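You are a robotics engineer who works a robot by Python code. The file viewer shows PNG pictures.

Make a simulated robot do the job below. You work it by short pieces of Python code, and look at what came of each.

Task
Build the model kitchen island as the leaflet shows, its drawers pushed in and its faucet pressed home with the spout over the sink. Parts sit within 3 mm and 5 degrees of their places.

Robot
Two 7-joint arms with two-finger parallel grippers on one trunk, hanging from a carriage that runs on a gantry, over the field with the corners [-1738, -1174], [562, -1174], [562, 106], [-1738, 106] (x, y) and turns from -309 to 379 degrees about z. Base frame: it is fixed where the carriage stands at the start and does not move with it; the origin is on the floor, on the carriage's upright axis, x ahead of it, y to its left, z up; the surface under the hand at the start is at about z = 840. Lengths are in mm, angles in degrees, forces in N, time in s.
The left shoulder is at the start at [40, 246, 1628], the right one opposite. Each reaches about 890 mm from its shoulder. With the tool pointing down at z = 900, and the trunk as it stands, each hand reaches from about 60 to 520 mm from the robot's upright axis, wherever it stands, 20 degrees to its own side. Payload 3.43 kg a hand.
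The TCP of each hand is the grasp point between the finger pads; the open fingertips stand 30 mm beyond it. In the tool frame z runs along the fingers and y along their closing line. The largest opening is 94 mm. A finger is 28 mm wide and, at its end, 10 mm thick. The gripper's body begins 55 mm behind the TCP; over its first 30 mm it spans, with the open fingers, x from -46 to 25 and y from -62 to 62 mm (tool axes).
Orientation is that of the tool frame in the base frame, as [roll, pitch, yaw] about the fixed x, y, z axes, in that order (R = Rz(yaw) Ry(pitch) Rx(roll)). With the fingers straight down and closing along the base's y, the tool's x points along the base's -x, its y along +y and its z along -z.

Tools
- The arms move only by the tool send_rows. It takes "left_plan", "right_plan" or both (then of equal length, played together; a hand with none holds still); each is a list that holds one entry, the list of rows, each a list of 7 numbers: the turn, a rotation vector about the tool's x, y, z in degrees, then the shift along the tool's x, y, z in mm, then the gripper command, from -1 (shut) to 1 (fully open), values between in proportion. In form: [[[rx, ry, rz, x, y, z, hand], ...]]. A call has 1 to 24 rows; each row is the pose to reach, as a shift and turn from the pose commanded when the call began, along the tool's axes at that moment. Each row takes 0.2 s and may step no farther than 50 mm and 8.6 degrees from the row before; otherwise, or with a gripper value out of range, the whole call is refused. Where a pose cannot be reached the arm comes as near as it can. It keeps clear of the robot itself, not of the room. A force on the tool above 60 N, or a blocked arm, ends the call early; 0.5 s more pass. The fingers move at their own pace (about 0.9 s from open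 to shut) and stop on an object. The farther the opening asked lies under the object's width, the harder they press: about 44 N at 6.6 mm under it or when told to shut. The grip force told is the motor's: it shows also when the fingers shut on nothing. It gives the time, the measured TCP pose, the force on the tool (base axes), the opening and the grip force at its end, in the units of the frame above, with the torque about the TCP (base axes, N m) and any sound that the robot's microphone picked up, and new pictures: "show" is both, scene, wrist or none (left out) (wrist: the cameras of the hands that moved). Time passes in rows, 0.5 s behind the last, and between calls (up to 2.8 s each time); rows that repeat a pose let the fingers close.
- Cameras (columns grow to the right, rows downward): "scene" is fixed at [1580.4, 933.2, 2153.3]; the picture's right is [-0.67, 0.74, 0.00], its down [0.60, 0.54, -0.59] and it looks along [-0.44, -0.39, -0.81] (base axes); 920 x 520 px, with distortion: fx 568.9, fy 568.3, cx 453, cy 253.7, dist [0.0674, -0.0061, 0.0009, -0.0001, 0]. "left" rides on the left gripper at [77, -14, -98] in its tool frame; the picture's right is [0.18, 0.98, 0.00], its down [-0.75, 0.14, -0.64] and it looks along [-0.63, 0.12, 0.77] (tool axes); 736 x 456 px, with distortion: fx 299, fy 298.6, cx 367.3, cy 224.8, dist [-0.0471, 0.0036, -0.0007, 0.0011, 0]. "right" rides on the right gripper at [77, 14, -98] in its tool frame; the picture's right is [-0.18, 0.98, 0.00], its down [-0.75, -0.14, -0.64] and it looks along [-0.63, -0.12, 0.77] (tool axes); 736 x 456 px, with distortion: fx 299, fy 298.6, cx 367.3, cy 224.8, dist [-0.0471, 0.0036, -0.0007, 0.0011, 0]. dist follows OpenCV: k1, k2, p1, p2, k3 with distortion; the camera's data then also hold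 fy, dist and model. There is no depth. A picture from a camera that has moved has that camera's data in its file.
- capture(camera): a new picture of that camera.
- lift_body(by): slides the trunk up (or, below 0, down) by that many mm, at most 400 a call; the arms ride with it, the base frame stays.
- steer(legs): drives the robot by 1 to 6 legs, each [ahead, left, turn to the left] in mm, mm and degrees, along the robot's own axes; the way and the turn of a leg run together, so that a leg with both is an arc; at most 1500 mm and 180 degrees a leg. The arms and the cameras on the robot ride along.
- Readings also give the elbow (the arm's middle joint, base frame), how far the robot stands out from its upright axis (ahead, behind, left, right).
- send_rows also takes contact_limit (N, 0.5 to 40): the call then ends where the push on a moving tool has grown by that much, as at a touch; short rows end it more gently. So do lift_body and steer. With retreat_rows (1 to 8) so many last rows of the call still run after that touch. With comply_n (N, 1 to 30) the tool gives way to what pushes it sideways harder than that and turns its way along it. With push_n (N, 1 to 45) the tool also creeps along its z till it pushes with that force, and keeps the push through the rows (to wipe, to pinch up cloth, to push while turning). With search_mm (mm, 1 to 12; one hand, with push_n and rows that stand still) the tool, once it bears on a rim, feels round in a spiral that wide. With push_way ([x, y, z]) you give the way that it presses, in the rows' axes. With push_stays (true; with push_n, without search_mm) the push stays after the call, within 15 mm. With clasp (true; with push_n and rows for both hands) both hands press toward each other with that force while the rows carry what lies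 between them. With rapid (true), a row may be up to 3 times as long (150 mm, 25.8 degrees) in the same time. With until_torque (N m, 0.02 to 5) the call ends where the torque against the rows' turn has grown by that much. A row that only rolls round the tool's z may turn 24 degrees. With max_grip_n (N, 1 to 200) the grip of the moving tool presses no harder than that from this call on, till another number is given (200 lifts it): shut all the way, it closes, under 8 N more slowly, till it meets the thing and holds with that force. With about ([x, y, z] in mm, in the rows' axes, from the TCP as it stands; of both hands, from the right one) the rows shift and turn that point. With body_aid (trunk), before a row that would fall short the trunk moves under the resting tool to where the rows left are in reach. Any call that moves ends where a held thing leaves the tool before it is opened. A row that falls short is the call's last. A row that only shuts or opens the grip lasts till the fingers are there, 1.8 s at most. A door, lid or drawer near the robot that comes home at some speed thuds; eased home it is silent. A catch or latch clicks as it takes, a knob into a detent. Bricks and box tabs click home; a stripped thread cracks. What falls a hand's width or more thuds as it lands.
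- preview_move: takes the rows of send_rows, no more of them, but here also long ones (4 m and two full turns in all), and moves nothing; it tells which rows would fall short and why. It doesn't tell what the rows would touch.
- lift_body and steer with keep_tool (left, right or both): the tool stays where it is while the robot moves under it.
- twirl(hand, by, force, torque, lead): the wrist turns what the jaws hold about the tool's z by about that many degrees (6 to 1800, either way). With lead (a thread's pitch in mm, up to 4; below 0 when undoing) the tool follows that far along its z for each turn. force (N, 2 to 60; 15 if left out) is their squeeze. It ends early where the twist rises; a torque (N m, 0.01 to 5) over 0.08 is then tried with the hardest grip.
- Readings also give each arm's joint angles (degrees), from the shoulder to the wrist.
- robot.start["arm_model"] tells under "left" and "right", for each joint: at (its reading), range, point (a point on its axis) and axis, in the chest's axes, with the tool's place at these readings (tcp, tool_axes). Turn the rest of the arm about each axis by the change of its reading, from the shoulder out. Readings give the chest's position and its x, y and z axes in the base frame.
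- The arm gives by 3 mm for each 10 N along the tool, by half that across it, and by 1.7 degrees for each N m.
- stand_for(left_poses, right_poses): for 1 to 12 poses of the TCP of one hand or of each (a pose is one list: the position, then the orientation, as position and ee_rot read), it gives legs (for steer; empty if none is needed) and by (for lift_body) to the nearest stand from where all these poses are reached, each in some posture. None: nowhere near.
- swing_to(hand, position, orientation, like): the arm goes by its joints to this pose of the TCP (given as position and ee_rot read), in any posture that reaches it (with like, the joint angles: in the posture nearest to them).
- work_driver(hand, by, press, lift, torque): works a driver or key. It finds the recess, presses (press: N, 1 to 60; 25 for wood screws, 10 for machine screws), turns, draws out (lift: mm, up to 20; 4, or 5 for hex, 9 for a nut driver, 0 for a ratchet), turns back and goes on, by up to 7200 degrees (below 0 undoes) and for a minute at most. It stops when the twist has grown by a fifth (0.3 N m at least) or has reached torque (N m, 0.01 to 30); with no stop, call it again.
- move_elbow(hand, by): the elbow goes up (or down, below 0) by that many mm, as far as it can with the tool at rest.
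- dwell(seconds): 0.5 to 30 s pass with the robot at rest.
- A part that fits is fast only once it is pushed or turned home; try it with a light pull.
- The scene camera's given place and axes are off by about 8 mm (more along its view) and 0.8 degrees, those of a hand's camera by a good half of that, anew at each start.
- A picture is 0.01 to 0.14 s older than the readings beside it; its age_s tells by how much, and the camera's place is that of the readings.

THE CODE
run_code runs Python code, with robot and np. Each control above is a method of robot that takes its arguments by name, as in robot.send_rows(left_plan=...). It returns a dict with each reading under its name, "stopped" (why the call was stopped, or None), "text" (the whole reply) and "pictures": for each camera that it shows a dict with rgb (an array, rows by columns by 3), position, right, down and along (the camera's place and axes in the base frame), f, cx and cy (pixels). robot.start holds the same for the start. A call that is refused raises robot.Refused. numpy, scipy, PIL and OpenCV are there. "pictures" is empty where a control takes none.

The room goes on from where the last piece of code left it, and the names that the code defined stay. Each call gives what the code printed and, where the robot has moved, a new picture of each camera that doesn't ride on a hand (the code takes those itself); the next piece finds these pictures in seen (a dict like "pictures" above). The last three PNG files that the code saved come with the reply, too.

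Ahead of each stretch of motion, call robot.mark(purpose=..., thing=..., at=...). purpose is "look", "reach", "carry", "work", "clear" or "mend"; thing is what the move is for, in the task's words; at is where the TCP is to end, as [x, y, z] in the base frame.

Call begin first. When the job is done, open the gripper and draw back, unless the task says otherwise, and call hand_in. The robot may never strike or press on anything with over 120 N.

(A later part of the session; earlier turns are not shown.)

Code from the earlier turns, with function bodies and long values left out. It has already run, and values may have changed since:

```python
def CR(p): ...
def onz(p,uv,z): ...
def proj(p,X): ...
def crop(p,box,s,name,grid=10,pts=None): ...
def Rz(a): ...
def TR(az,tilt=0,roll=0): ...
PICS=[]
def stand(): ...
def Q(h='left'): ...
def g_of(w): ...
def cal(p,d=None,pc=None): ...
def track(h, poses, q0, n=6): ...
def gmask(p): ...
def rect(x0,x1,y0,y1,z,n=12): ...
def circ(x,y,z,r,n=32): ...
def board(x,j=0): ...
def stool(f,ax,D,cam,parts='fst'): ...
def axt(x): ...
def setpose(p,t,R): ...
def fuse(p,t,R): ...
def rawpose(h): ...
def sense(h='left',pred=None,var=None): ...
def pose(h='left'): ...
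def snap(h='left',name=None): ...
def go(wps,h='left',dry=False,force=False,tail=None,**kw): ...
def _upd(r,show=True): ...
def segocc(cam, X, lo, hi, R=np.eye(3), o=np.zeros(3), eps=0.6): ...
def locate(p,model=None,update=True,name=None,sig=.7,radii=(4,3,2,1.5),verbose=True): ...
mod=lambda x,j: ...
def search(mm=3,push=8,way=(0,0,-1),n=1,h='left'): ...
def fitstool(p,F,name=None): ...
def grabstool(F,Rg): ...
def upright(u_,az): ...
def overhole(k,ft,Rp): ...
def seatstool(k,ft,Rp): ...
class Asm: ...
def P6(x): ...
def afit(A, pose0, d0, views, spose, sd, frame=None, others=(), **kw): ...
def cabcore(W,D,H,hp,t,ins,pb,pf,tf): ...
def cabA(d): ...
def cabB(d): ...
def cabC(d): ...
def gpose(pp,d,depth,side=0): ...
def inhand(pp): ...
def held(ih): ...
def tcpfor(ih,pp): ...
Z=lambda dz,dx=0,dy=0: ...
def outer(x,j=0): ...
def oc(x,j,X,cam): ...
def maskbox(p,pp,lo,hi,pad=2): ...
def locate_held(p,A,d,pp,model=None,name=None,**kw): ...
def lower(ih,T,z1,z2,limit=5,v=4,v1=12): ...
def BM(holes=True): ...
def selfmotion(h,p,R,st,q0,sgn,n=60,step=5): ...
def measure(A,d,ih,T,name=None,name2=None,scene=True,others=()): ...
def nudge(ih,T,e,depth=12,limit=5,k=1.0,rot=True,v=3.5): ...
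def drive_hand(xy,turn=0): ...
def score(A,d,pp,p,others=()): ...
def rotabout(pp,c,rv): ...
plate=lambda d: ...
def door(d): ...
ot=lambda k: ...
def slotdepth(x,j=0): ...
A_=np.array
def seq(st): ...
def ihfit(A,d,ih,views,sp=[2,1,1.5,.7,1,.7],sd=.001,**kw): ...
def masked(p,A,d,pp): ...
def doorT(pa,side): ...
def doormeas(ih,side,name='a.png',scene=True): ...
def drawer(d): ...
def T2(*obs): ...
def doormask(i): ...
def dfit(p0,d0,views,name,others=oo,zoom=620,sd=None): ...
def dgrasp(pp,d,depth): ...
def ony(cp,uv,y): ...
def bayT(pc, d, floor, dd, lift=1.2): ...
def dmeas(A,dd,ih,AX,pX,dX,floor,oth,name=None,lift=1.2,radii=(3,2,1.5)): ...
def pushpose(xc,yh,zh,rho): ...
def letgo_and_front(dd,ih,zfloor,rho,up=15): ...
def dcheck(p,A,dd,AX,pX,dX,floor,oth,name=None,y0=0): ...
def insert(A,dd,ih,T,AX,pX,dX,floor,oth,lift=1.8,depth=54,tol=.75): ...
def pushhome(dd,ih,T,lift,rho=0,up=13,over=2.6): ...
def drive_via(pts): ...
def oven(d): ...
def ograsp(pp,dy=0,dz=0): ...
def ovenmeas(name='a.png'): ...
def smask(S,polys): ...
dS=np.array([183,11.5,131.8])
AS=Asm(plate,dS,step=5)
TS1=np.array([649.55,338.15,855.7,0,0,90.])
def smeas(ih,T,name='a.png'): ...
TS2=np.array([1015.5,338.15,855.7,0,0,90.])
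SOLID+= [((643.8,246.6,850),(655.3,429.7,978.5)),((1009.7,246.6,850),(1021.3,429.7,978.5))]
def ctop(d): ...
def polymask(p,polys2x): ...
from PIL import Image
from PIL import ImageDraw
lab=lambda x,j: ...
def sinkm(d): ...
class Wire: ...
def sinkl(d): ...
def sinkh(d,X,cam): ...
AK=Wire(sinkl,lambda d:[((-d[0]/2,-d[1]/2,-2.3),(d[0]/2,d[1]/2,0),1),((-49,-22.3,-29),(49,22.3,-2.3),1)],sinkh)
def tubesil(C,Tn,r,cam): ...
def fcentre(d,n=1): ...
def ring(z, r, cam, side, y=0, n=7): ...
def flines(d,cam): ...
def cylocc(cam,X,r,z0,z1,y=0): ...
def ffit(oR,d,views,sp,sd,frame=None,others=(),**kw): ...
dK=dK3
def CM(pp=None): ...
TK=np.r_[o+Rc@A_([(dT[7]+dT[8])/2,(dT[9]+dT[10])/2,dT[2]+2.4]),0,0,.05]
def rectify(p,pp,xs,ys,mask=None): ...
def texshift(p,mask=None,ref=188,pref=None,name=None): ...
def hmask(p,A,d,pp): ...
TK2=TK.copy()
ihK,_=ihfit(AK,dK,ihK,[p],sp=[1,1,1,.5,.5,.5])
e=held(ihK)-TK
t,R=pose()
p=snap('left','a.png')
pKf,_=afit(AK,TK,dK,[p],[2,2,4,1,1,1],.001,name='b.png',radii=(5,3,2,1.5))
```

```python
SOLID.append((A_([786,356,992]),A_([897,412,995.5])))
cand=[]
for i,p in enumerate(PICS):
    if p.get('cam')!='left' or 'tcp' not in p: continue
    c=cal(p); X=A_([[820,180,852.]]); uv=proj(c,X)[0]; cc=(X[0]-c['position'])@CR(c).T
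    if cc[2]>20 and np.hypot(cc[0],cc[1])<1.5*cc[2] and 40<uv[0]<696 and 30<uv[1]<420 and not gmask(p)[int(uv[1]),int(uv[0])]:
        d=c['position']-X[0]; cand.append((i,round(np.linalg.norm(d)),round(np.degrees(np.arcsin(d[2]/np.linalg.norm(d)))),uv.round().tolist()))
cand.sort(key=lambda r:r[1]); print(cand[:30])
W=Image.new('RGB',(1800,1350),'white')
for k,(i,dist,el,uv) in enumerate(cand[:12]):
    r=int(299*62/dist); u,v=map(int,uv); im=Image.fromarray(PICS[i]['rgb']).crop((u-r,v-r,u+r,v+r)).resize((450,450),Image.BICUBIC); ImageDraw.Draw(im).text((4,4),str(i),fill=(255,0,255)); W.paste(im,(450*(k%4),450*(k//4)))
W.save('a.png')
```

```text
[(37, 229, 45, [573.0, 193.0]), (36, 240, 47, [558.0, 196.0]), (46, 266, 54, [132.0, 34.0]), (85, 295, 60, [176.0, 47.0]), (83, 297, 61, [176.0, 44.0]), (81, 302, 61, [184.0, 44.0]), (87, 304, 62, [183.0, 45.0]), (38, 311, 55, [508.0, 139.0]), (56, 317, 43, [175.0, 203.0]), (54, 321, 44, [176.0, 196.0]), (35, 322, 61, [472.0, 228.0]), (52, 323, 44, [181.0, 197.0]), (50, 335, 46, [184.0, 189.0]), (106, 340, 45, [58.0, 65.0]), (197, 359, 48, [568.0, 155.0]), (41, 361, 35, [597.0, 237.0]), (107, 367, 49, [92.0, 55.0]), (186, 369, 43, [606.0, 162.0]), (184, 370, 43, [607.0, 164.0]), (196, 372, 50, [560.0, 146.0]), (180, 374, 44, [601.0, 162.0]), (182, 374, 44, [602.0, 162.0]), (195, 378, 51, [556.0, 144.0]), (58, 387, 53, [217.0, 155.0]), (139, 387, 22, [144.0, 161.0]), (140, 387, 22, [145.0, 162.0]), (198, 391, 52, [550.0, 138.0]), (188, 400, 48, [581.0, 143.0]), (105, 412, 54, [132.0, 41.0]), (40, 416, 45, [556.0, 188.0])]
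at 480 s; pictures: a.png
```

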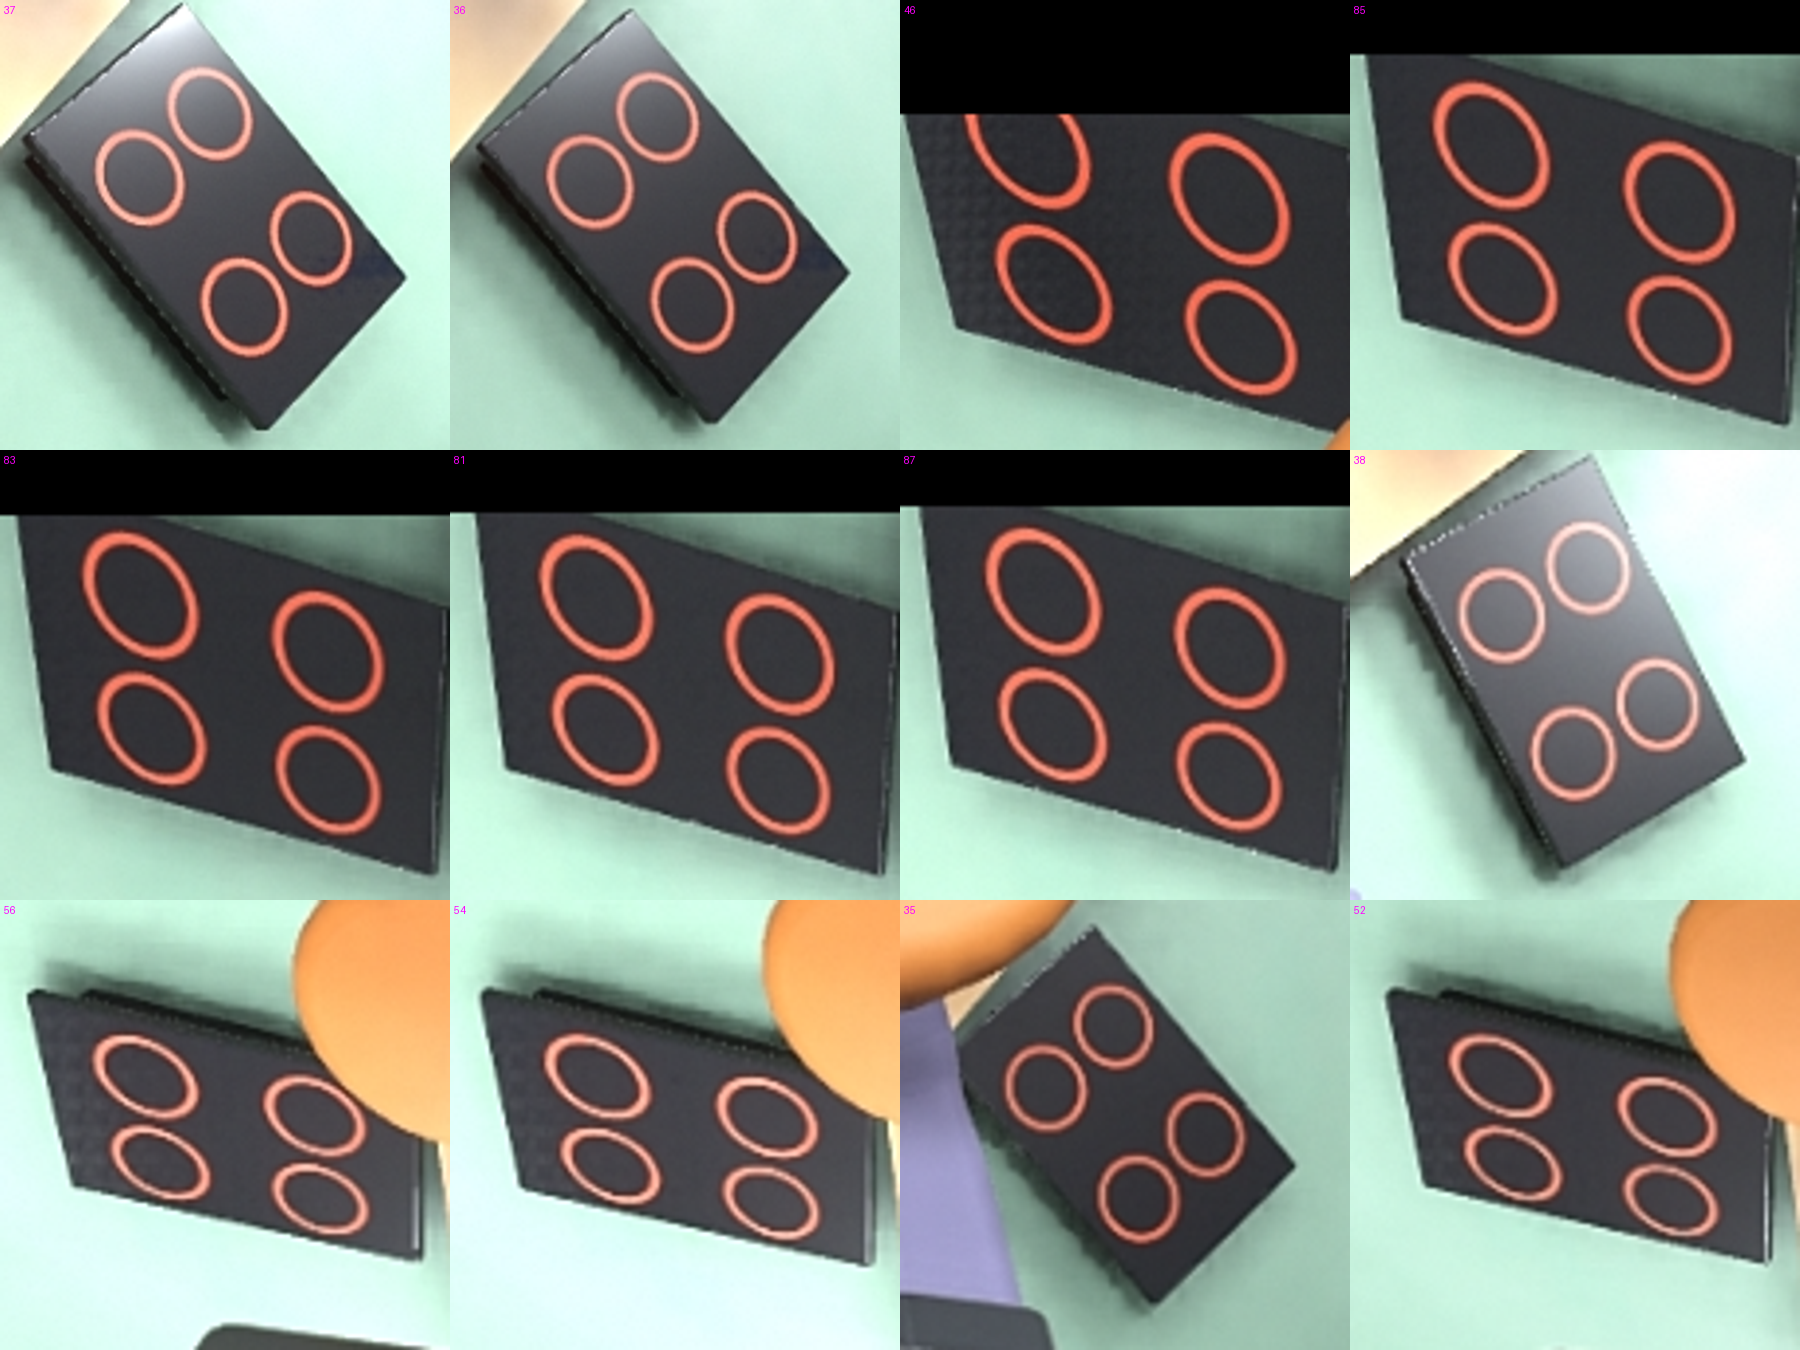

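```python
c=cal(PICS[37]); r=int(299*62/229); k=2*r/450
uv=lambda x,y:[573-r+x*k-.5,193-r+y*k-.5]
for z in (850,853):
    C=onz(c,[uv(210,113),uv(139,177),uv(310,238),uv(244,306)],z); print(C.round(1).tolist(),C.mean(0))
    print(onz(c,[uv(183,4),uv(406,277),uv(268,428),uv(33,133)],z).round(1).tolist())
def hobl(d):
    L,W,a,b,ro,ri=d
    return rect(-L/2,L/2,-W/2,W/2,0,12)+[circ(sx*a,sy*b,0,rr,16) for sx in(-1,1) for sy in(-1,1) for rr in(ro,ri)]
AH=Wire(hobl,lambda d:[((-d[0]/2,-d[1]/2,-3),(d[0]/2,d[1]/2,0),1),((-36.5,-23.5,-11),(36.5,23.5,-3),1)])
C=onz(c,[uv(210,113),uv(139,177),uv(310,238),uv(244,306)],852); ax=(C[0]+C[1]-C[2]-C[3])/2; bx=(C[0]+C[2]-C[1]-C[3])/2
pH,dH=afit(AH,np.r_[C.mean(0),0,0,np.degrees(np.arctan2(ax[1],ax[0]))],A_([84,56,np.linalg.norm(ax)/2,np.linalg.norm(bx)/2,11.2,9.2]),[PICS[i] for i in(37,38,85,56,35,190)],[2,2,2,.05,.05,2],[3,3,1,1,1,1],shift=.7,name='a.png',radii=(2,1.5,1.2),zoom=600)
```

```text
[[840.8, 198.5, 850.0], [814.6, 202.1, 850.0], [835.8, 161.2, 850.0], [810.0, 164.4, 850.0]] [825.3 181.6 850. ]
[[857.9, 220.1, 850.0], [847.7, 136.1, 850.0], [792.1, 143.1, 850.0], [803.5, 226.9, 850.0]]
[[837.9, 199.6, 853.0], [812.2, 203.1, 853.0], [833.0, 163.0, 853.0], [807.6, 166.2, 853.0]] [822.7 183.  853. ]
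[[854.7, 220.8, 853.0], [844.6, 138.4, 853.0], [790.1, 145.3, 853.0], [801.3, 227.5, 853.0]]
fit [822.53, 182.82, 853.1, 0.02, -0.01, 82.73, 83.14, 55.44, 18.53, 12.85, 11.08, 9.01]
sd  [0.17, 0.16, 0.27, 0.05, 0.05, 0.06, 0.14, 0.14, 0.03, 0.03, 0.03, 0.03]
views [(176, 0.13, [0.0, -0.0, 0.1]), (176, 0.12, [-0.3, 0.3, 0.1]), (169, 0.11, [0.0, -0.2, -0.1]), (172, 0.15, [0.3, -0.2, 0.2]), (156, 0.13, [-0.3, 0.1, -0.3]), (108, 0.41, [0.1, 0.1, -0.1])]
at 480 s; pictures: a.png
```

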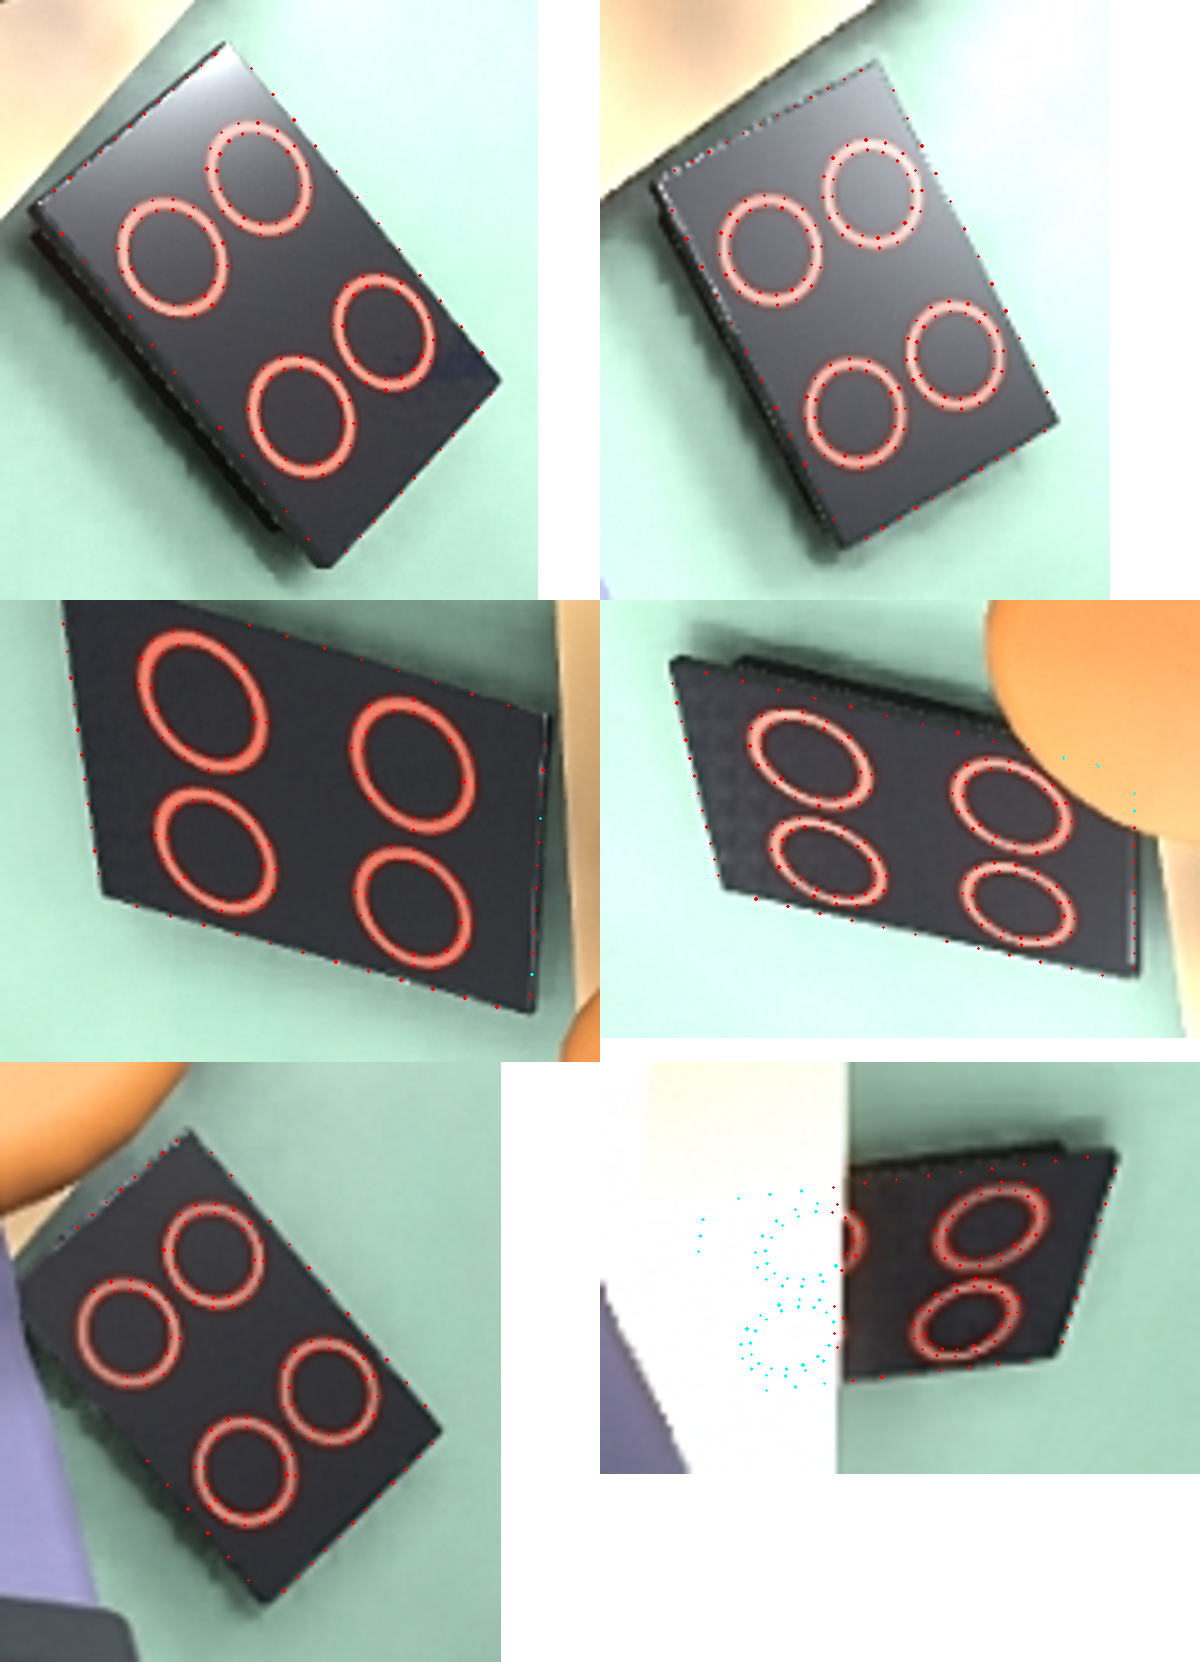

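```python
t,R=pose(); s0=stand(); print(s0,Q('left'))
gH=A_([820.6,167.9,875.6])
for dx,dy in [(0,0),(-60,0),(-100,0),(-150,0),(-200,0),(-60,-100),(-100,-60),(-100,-120),(-150,-100),(-20,-200),(-20,-150)]:
    s=(s0[0]+dx,s0[1]+dy,s0[2],s0[3]); v=t+[dx,dy,0]
    P=[(t,R,s0),(v,R,s),(A_([gH[0],gH[1]-10,1050]),TR(-97.3),s),(gH,TR(-97.3),s),(gH+[0,0,170],TR(-97.3),s),(A_([734,381,1045]),TR(0),s),(A_([734,381,1018]),TR(0),s)]
    w,o=track('left',P,Q('left'),4); print(dx,dy,round(w,1),o[1][0].round(),o[2][0].round(),o[-1][0].round(),o[2][1].round())
```

```text
(554.9, 98.5, np.float64(-71.44003449578749), 1615.4) [-45.5  70.3 -81.9 111.3  44.5 -29.8 -47.7]
0 0 18.5 [  -6.   69.  -86.  126.    5.  -56. -121.] [  -1.   48.  -92.   87.    4.  -39. -117.] [-34.  52. -97. 101.  53. -38. -52.] [1018.  219. 1366.]
-60 0 20.0 [  -7.   77.  -80.  124.   -3.  -47. -116.] [  -0.   53.  -90.   86.    0.  -32. -116.] [-31.  60. -98. 103.  47. -35. -45.] [ 980.  220. 1387.]
-100 0 21.6 [  -7.   81.  -78.  122.   -7.  -41. -113.] [   0.   56.  -88.   84.   -2.  -28. -116.] [-28.  65. -98. 103.  43. -32. -40.] [ 951.  221. 1400.]
-150 0 23.8 [  -6.   86.  -76.  118.   -9.  -33. -112.] [   1.   59.  -86.   80.   -4.  -22. -116.] [-28.  71. -96. 102.  38. -27. -36.] [ 911.  222. 1412.]
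-200 0 25.8 [  -4.   89.  -76.  114.  -11.  -25. -111.] [   1.   60.  -84.   75.   -7.  -15. -117.] [-25.  75. -96. 100.  34. -22. -30.] [ 868.  221. 1421.]
-60 -100 23.9 [ -15.   79.  -92.  120.   23.  -39. -131.] [ -10.   54.  -93.   81.   14.  -27. -121.] [ -39.   54. -100.   87.   53.  -25.  -40.] [ 970.  159. 1394.]
-100 -60 23.5 [ -11.   83.  -87.  121.    9.  -37. -122.] [  -7.   57.  -89.   82.    6.  -25. -119.] [ -33.   62. -100.   94.   48.  -26.  -38.] [ 946.  186. 1405.]
-100 -120 27.1 [ -17.   83.  -92.  117.   22.  -32. -128.] [ -11.   56.  -92.   78.   14.  -21. -120.] [ -37.   57. -103.   83.   53.  -22.  -34.] [ 939.  143. 1406.]
-150 -100 28.3 [ -14.   87.  -88.  115.   13.  -27. -122.] [  -9.   59.  -89.   76.    8.  -16. -119.] [ -35.   64. -101.   86.   48.  -19.  -31.] [ 902.  156. 1418.]
-20 -200 18.5 [ -25.   70. -102.  111.   45.  -34. -140.] [ -18.   48.  -99.   72.   28.  -24. -121.] [ -46.   40. -103.   62.   59.  -20.  -31.] [ 972.   91. 1378.]
-20 -150 21.7 [ -21.   72.  -98.  117.   39.  -39. -140.] [ -15.   50.  -97.   78.   22.  -28. -122.] [ -43.   45. -102.   75.   58.  -24.  -38.] [ 986.  126. 1381.]
at 480 s; pictures: none, as the robot has not moved
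```

```python
robot.mark(purpose='reach',thing='cooktop',at=gH.tolist())
go([dict(p=[gH[0],gH[1]-4,1050],R=TR(-97.3),w=8),dict(p=[gH[0],gH[1],922],v=36)])
p=snap('left','a.png')
pH2,_=afit(AH,pH,dH,[p],[2,2,1.5,.05,.05,1],.01,name='b.png',radii=(4,2,1.5,1.2))
```

```text
t 483.6 stopped: None | L [818.2, 165.7, 924.3] [-179.5, 0.1, -97.2] F [-0.6, 0.1, -0.6] w 68.6 0.1 q [-13.5, 53.1, -76.2, 98.8, 3.6, -45.0, -126.6] elb [1024.8, 262.8, 1393.0]
   est [819.1 165.7 924.6] err [-1.5 -2.2  2.6] [ 0.  -0.5  0.1] T [0.01, -0.03, 0.01]
pic 199 left
fit [822.32, 182.76, 852.73, 0.02, -0.01, 82.46, 83.14, 55.44, 18.53, 12.85, 11.08, 9.01]
sd  [0.05, 0.14, 0.25, 0.05, 0.05, 0.12, 0.01, 0.01, 0.01, 0.01, 0.01, 0.01]
views [(128, 0.19, [-0.0, -0.0, -0.0])]
at 484 s; pictures: scene, a.png, b.png
```

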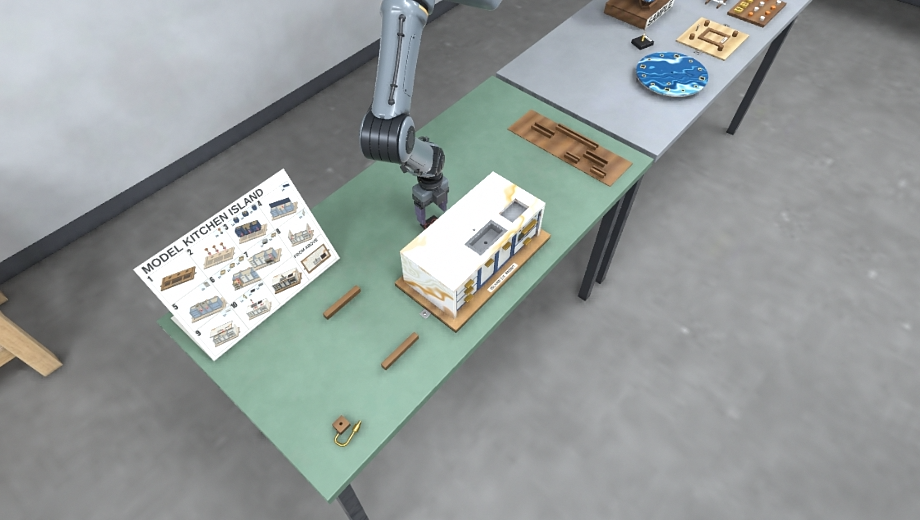

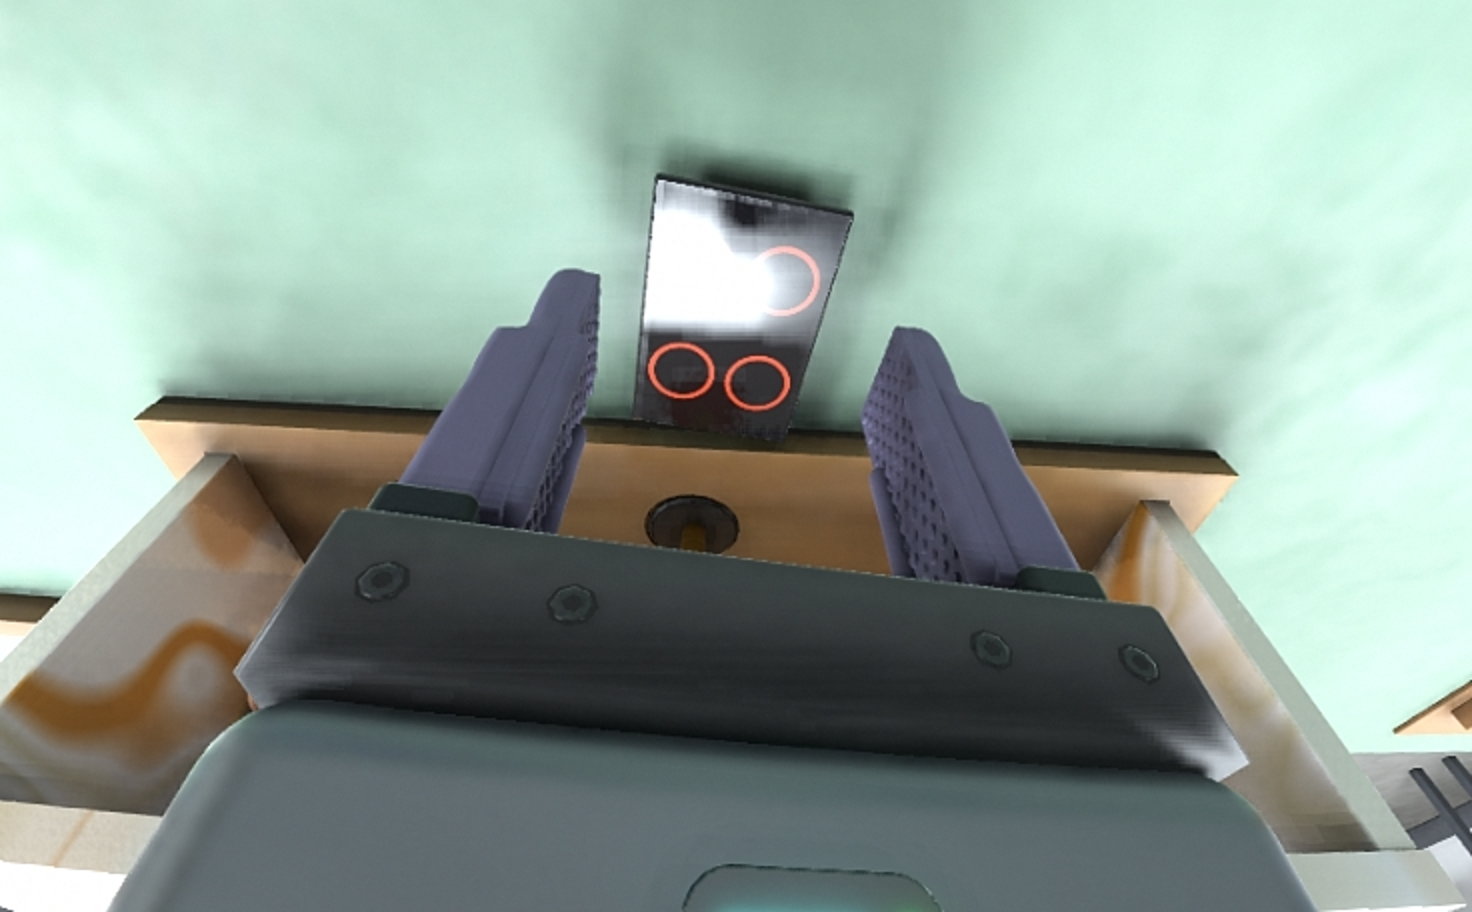

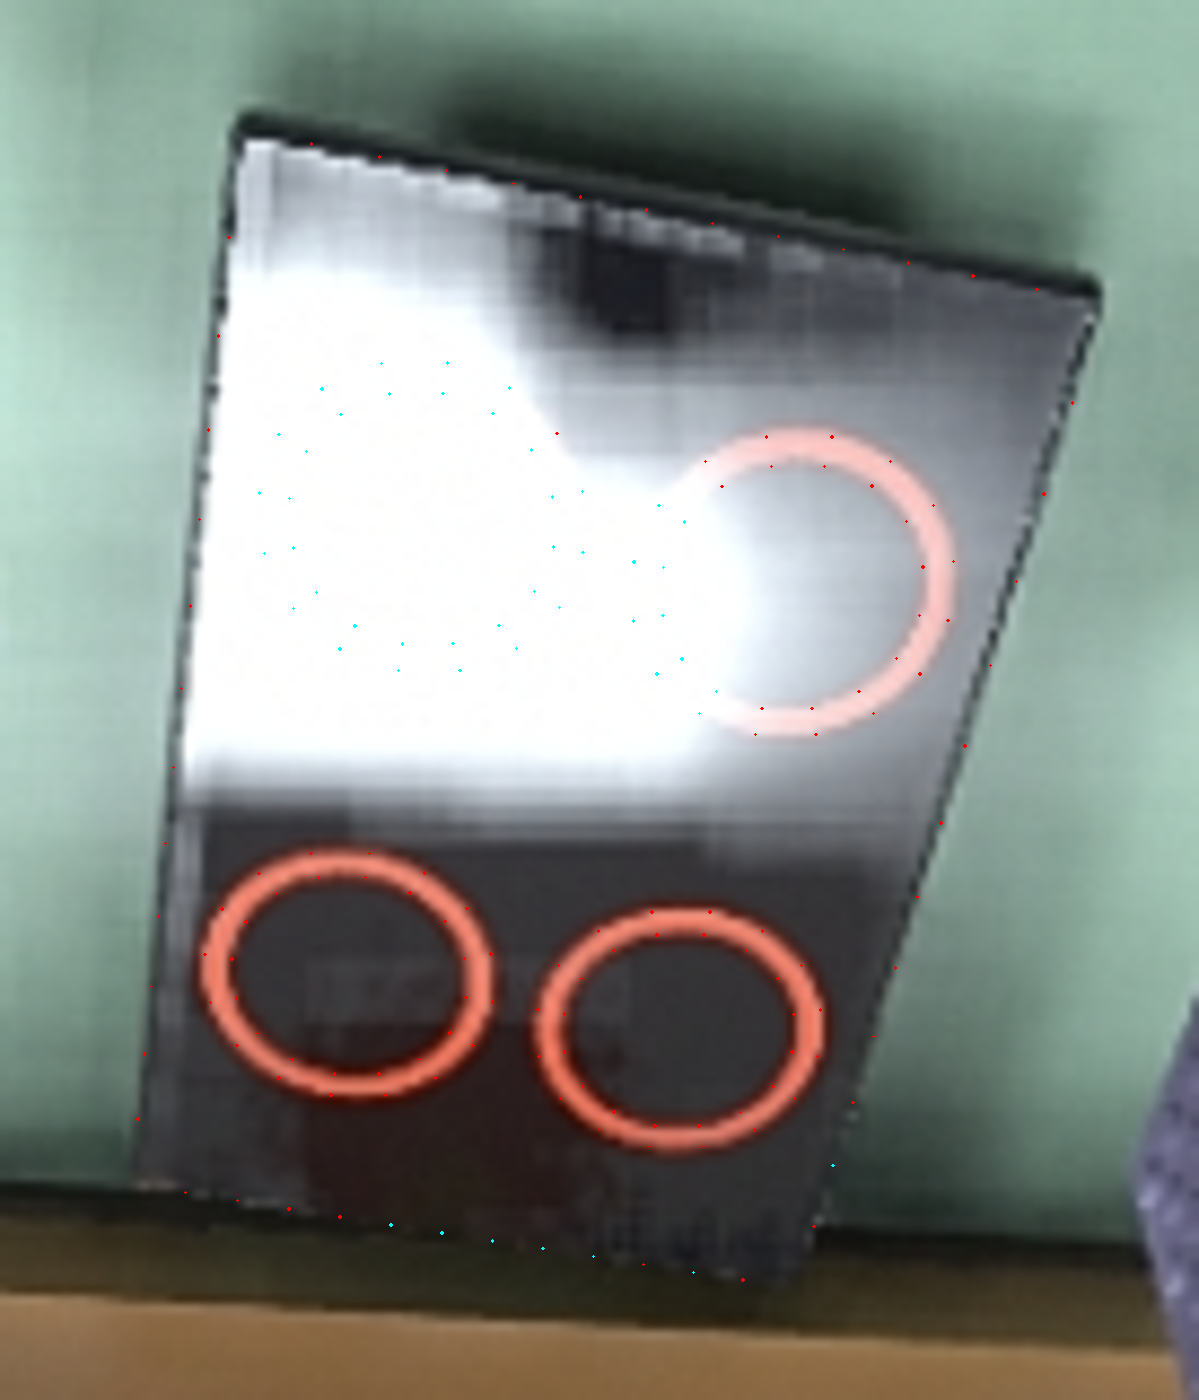

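```python
p=PICS[199]; locate(p,BM(False))
crop(p,(640,390,736,456),14,'a.png'); crop(p,(0,340,110,456),9,'b.png')
c=cal(p)
```

```text
fit [0.6, -1.0, -0.13, -0.01, -0.02, 0.0]
sd  [0.35, 0.19, 0.18, 0.06, 0.05, 0.05]
views [(30, 0.17, [0.0, -0.0, -0.0])]
at 484 s; pictures: a.png, b.png
```

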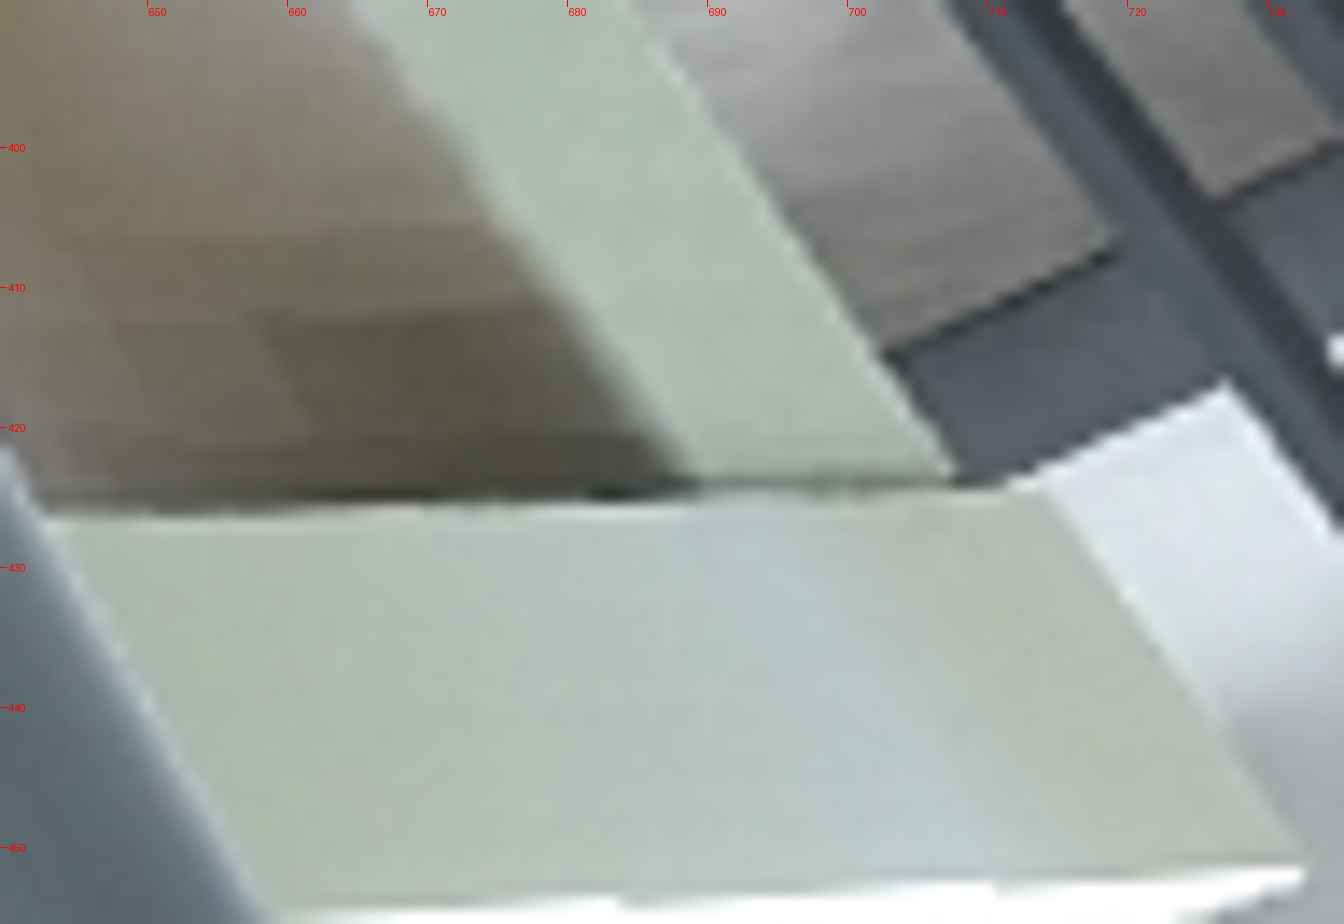

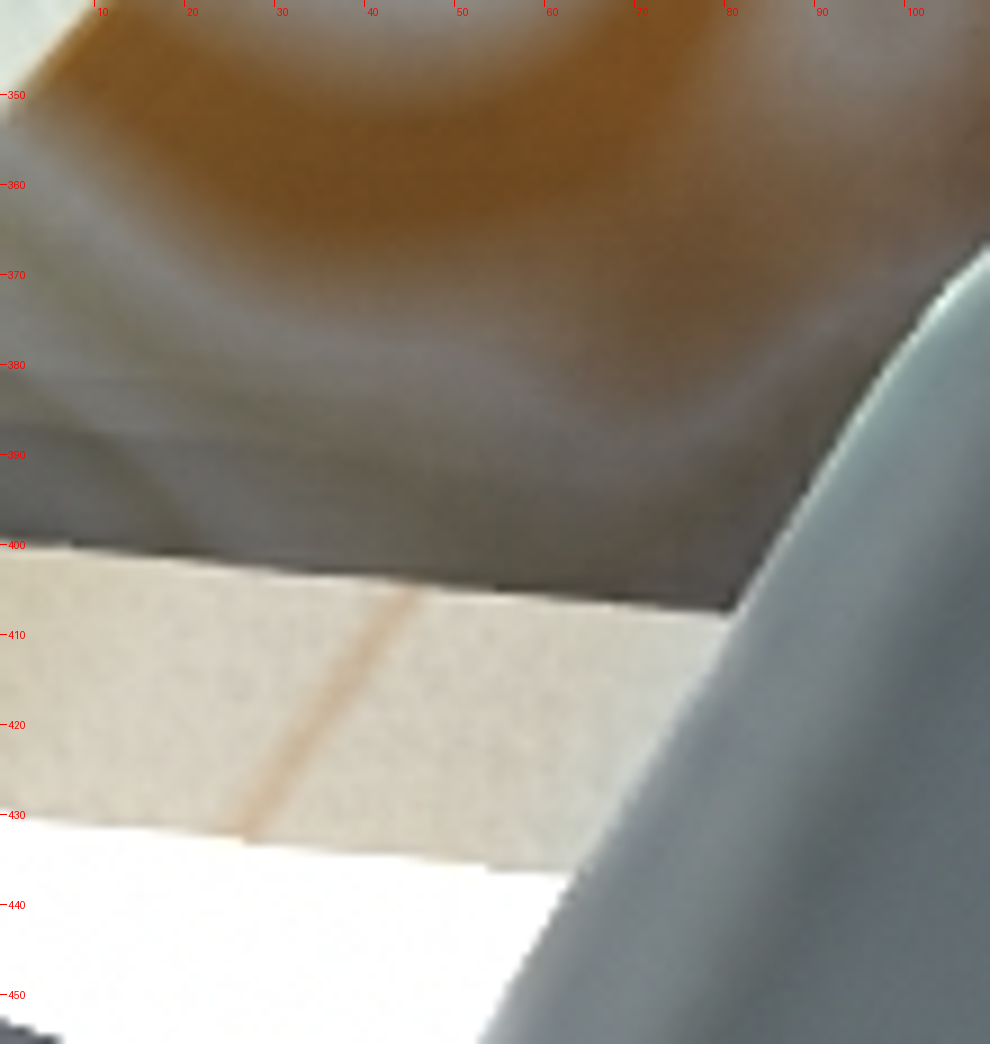

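```python
for nm,u,y in [('panel outer top',(707.7,423.7),246.6),('panel inner top',(689.6,424),246.6),('slab end bottom',(714,424.3),246.1),('slab end top',(732.6,451.3),246.1),
  ('panel outer mid',(684.7,390),246.6),('panel outer bot',(584.3,250.3),246.6),('panel inner bot',(571.3,250),246.6),('+x panel outer bot',(102,226.3),246.6),('+x inner bot',(117.3,227),246.6),('+x inner mid',(0.5,352),246.6)]:
    print(nm,ony(c,[u],y).round(1))
print(dS,TS1,TS2)
x1,_=afit(AS,TS1,dS,[p],[1.5,1,.5,1,1,.3],.01,name='a.png',others=[SOLID[-2]]); x2,_=afit(AS,TS2,dS,[p],[1.5,1,.5,1,1,.3],.01,name='b.png',others=[SOLID[-2]])
```

```text
panel outer top [644.2 246.6 979.3]
panel inner top [654.5 246.6 979.1]
slab end bottom [641.4 246.1 979.8]
slab end top [641.7 246.1 991.5]
panel outer mid [643.8 246.6 962.7]
panel outer bot [643.1 246.6 855.5]
panel inner bot [654.4 246.6 855.9]
+x panel outer bot [1021.7  246.6  855.9]
+x inner bot [1009.4  246.6  855.7]
+x inner mid [1009.1  246.6  957.5]
[183.   11.5 131.8] [649.5 338.1 855.7   0.    0.   90. ] [1015.5  338.1  855.7    0.     0.    90. ]
fit [649.66, 338.15, 855.6, 0.28, -0.22, 89.94, 183.0, 11.5, 131.8]
sd  [0.77, 0.65, 0.48, 0.55, 0.47, 0.29, 0.01, 0.01, 0.01]
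views [(34, 0.26, [0.0, 0.0, -0.0])]
fit [1015.42, 338.07, 855.57, -0.74, -0.13, 90.06, 183.0, 11.5, 131.8]
sd  [0.84, 0.65, 0.49, 0.62, 0.48, 0.28, 0.01, 0.01, 0.01]
views [(28, 0.16, [-0.0, -0.0, -0.0])]
at 484 s; pictures: a.png, b.png
```

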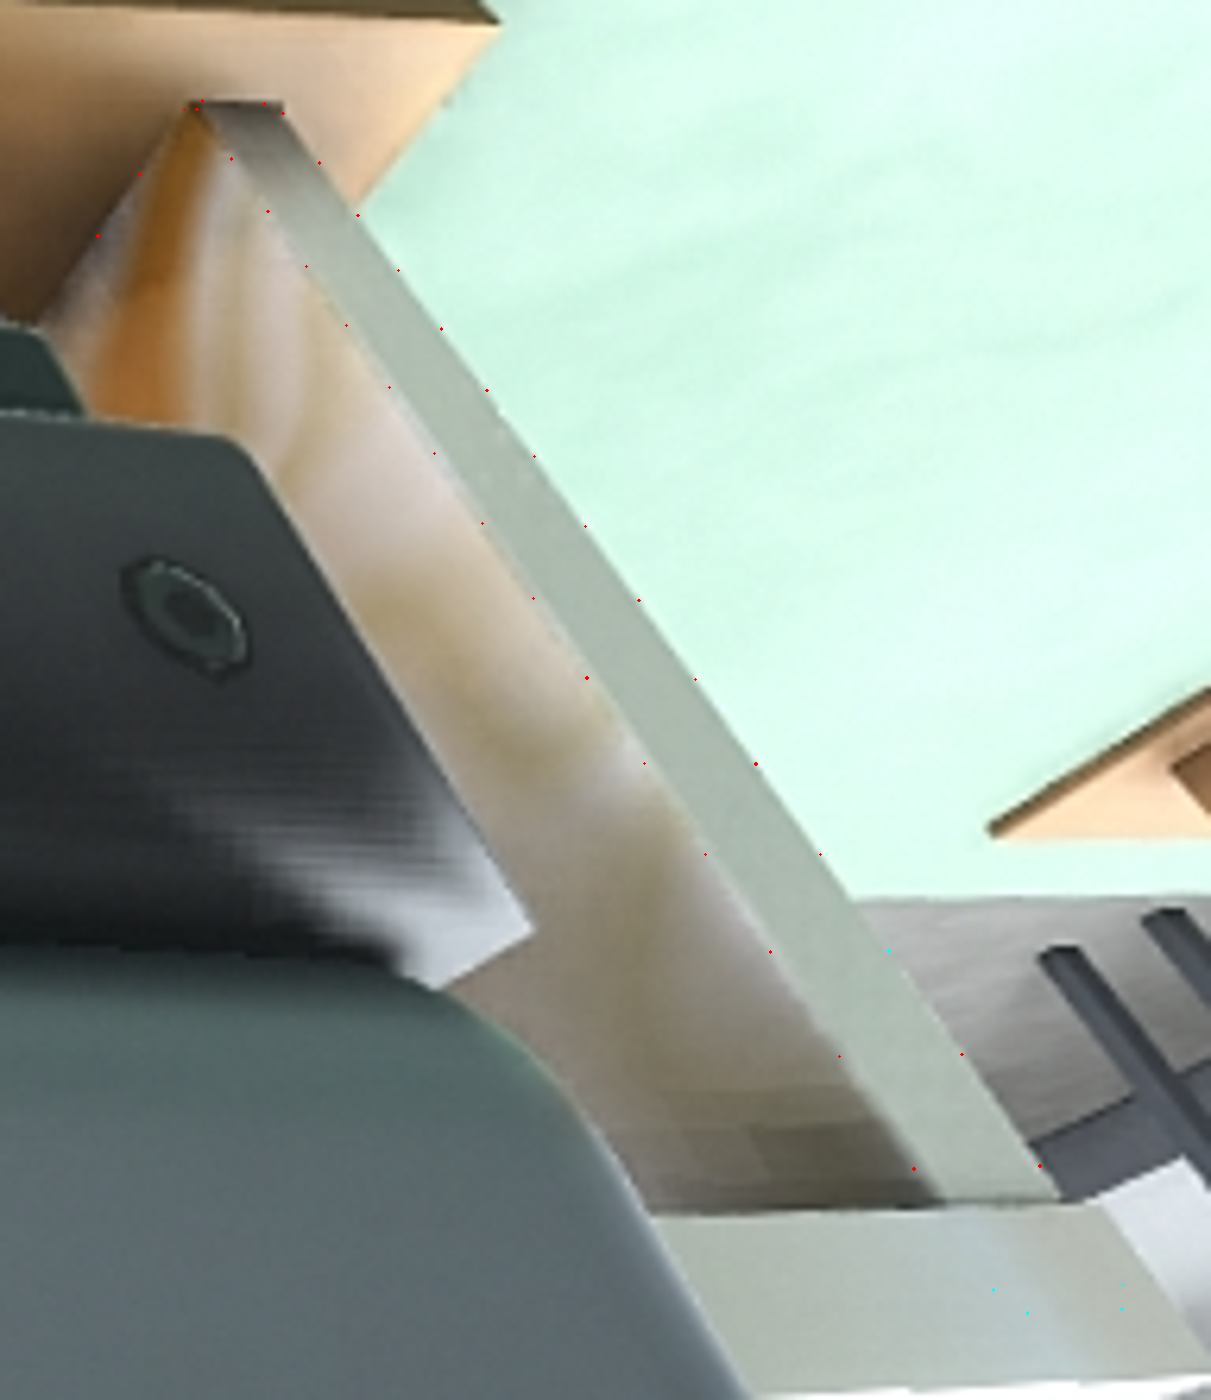

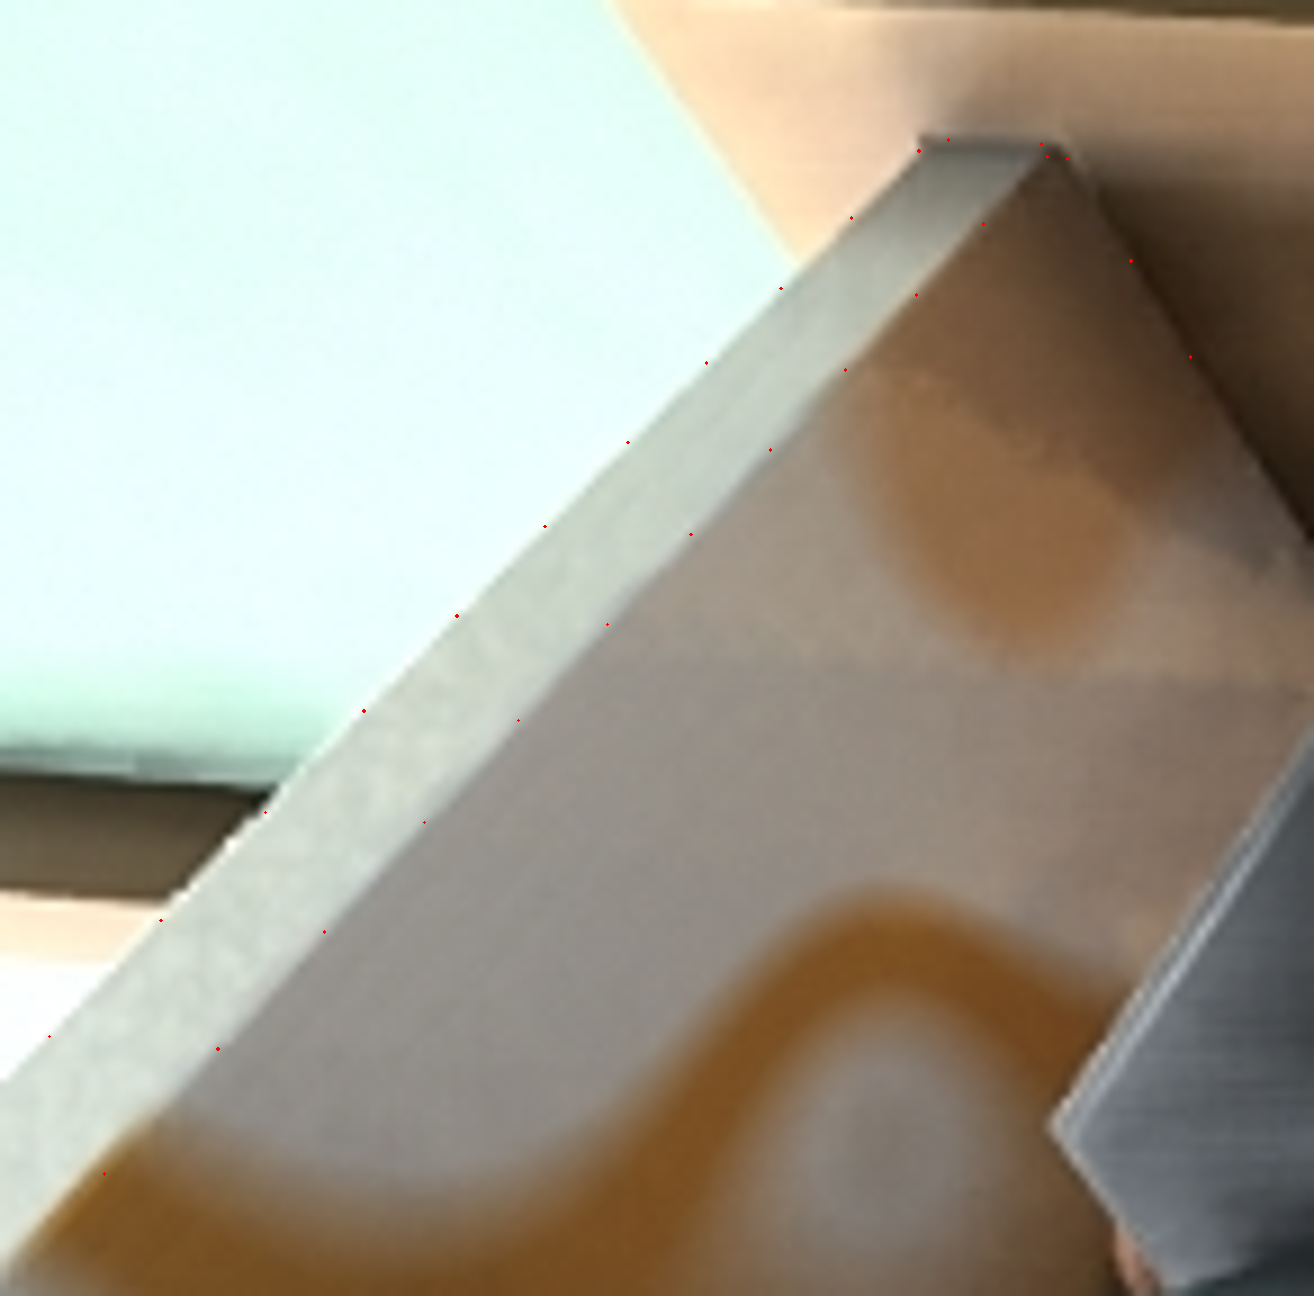

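```python
pTF=A_([831.5,337.9,980,0,0,.05])
pH2,_=afit(AH,pH,dH,[p],[2,2,1.5,.05,.05,1],.01,radii=(4,2,1.5,1.2))
gH=pH2[:3]+Rz(82.6)@A_([-15,0,0]); gH[2]=853+22.5; print(gH)
go([dict(p=gH+[0,0,14],R=TR(-97.4),g=g_of(66),v=20),dict(p=gH,v=9)])
p=snap('left','a.png')
pH3,_=afit(AH,pH2,dH,[p],[2,2,2,.05,.05,1],.01,name='b.png',radii=(5,3,2,1.5,1.2)); print(inhand(pH3)[0])
```

```text
fit [821.7, 183.75, 852.89, 0.02, -0.01, 82.45, 83.14, 55.44, 18.53, 12.85, 11.08, 9.01]
sd  [0.05, 0.14, 0.25, 0.05, 0.05, 0.12, 0.01, 0.01, 0.01, 0.01, 0.01, 0.01]
views [(129, 0.2, [-0.0, 0.0, -0.0])]
[819.8 168.9 875.5]
t 485.1 stopped: None | L [818.7, 169.0, 872.4] [179.7, 0.0, -97.5] F [-0.4, -1.0, 0.2] w 66.5 0.2 q [-11.9, 46.6, -76.6, 86.2, 2.4, -38.3, -126.8] elb [996.5, 258.7, 1363.3]
   est [819.7 169.1 874. ] err [-0.   0.2 -1.5] [ 0.1  0.3 -0.2] T [-0.01, -0.03, 0.0]
pic 200 left
fit [822.25, 183.8, 853.56, 0.01, 0.0, 82.51, 83.14, 55.44, 18.53, 12.85, 11.08, 9.15]
sd  [0.03, 0.1, 0.14, 0.05, 0.05, 0.08, 0.01, 0.01, 0.01, 0.01, 0.01, 0.04]
views [(163, 0.14, [0.0, 0.0, 0.0])]
[-14.9  -0.7  20.5]
at 485 s; pictures: scene, a.png, b.png
```

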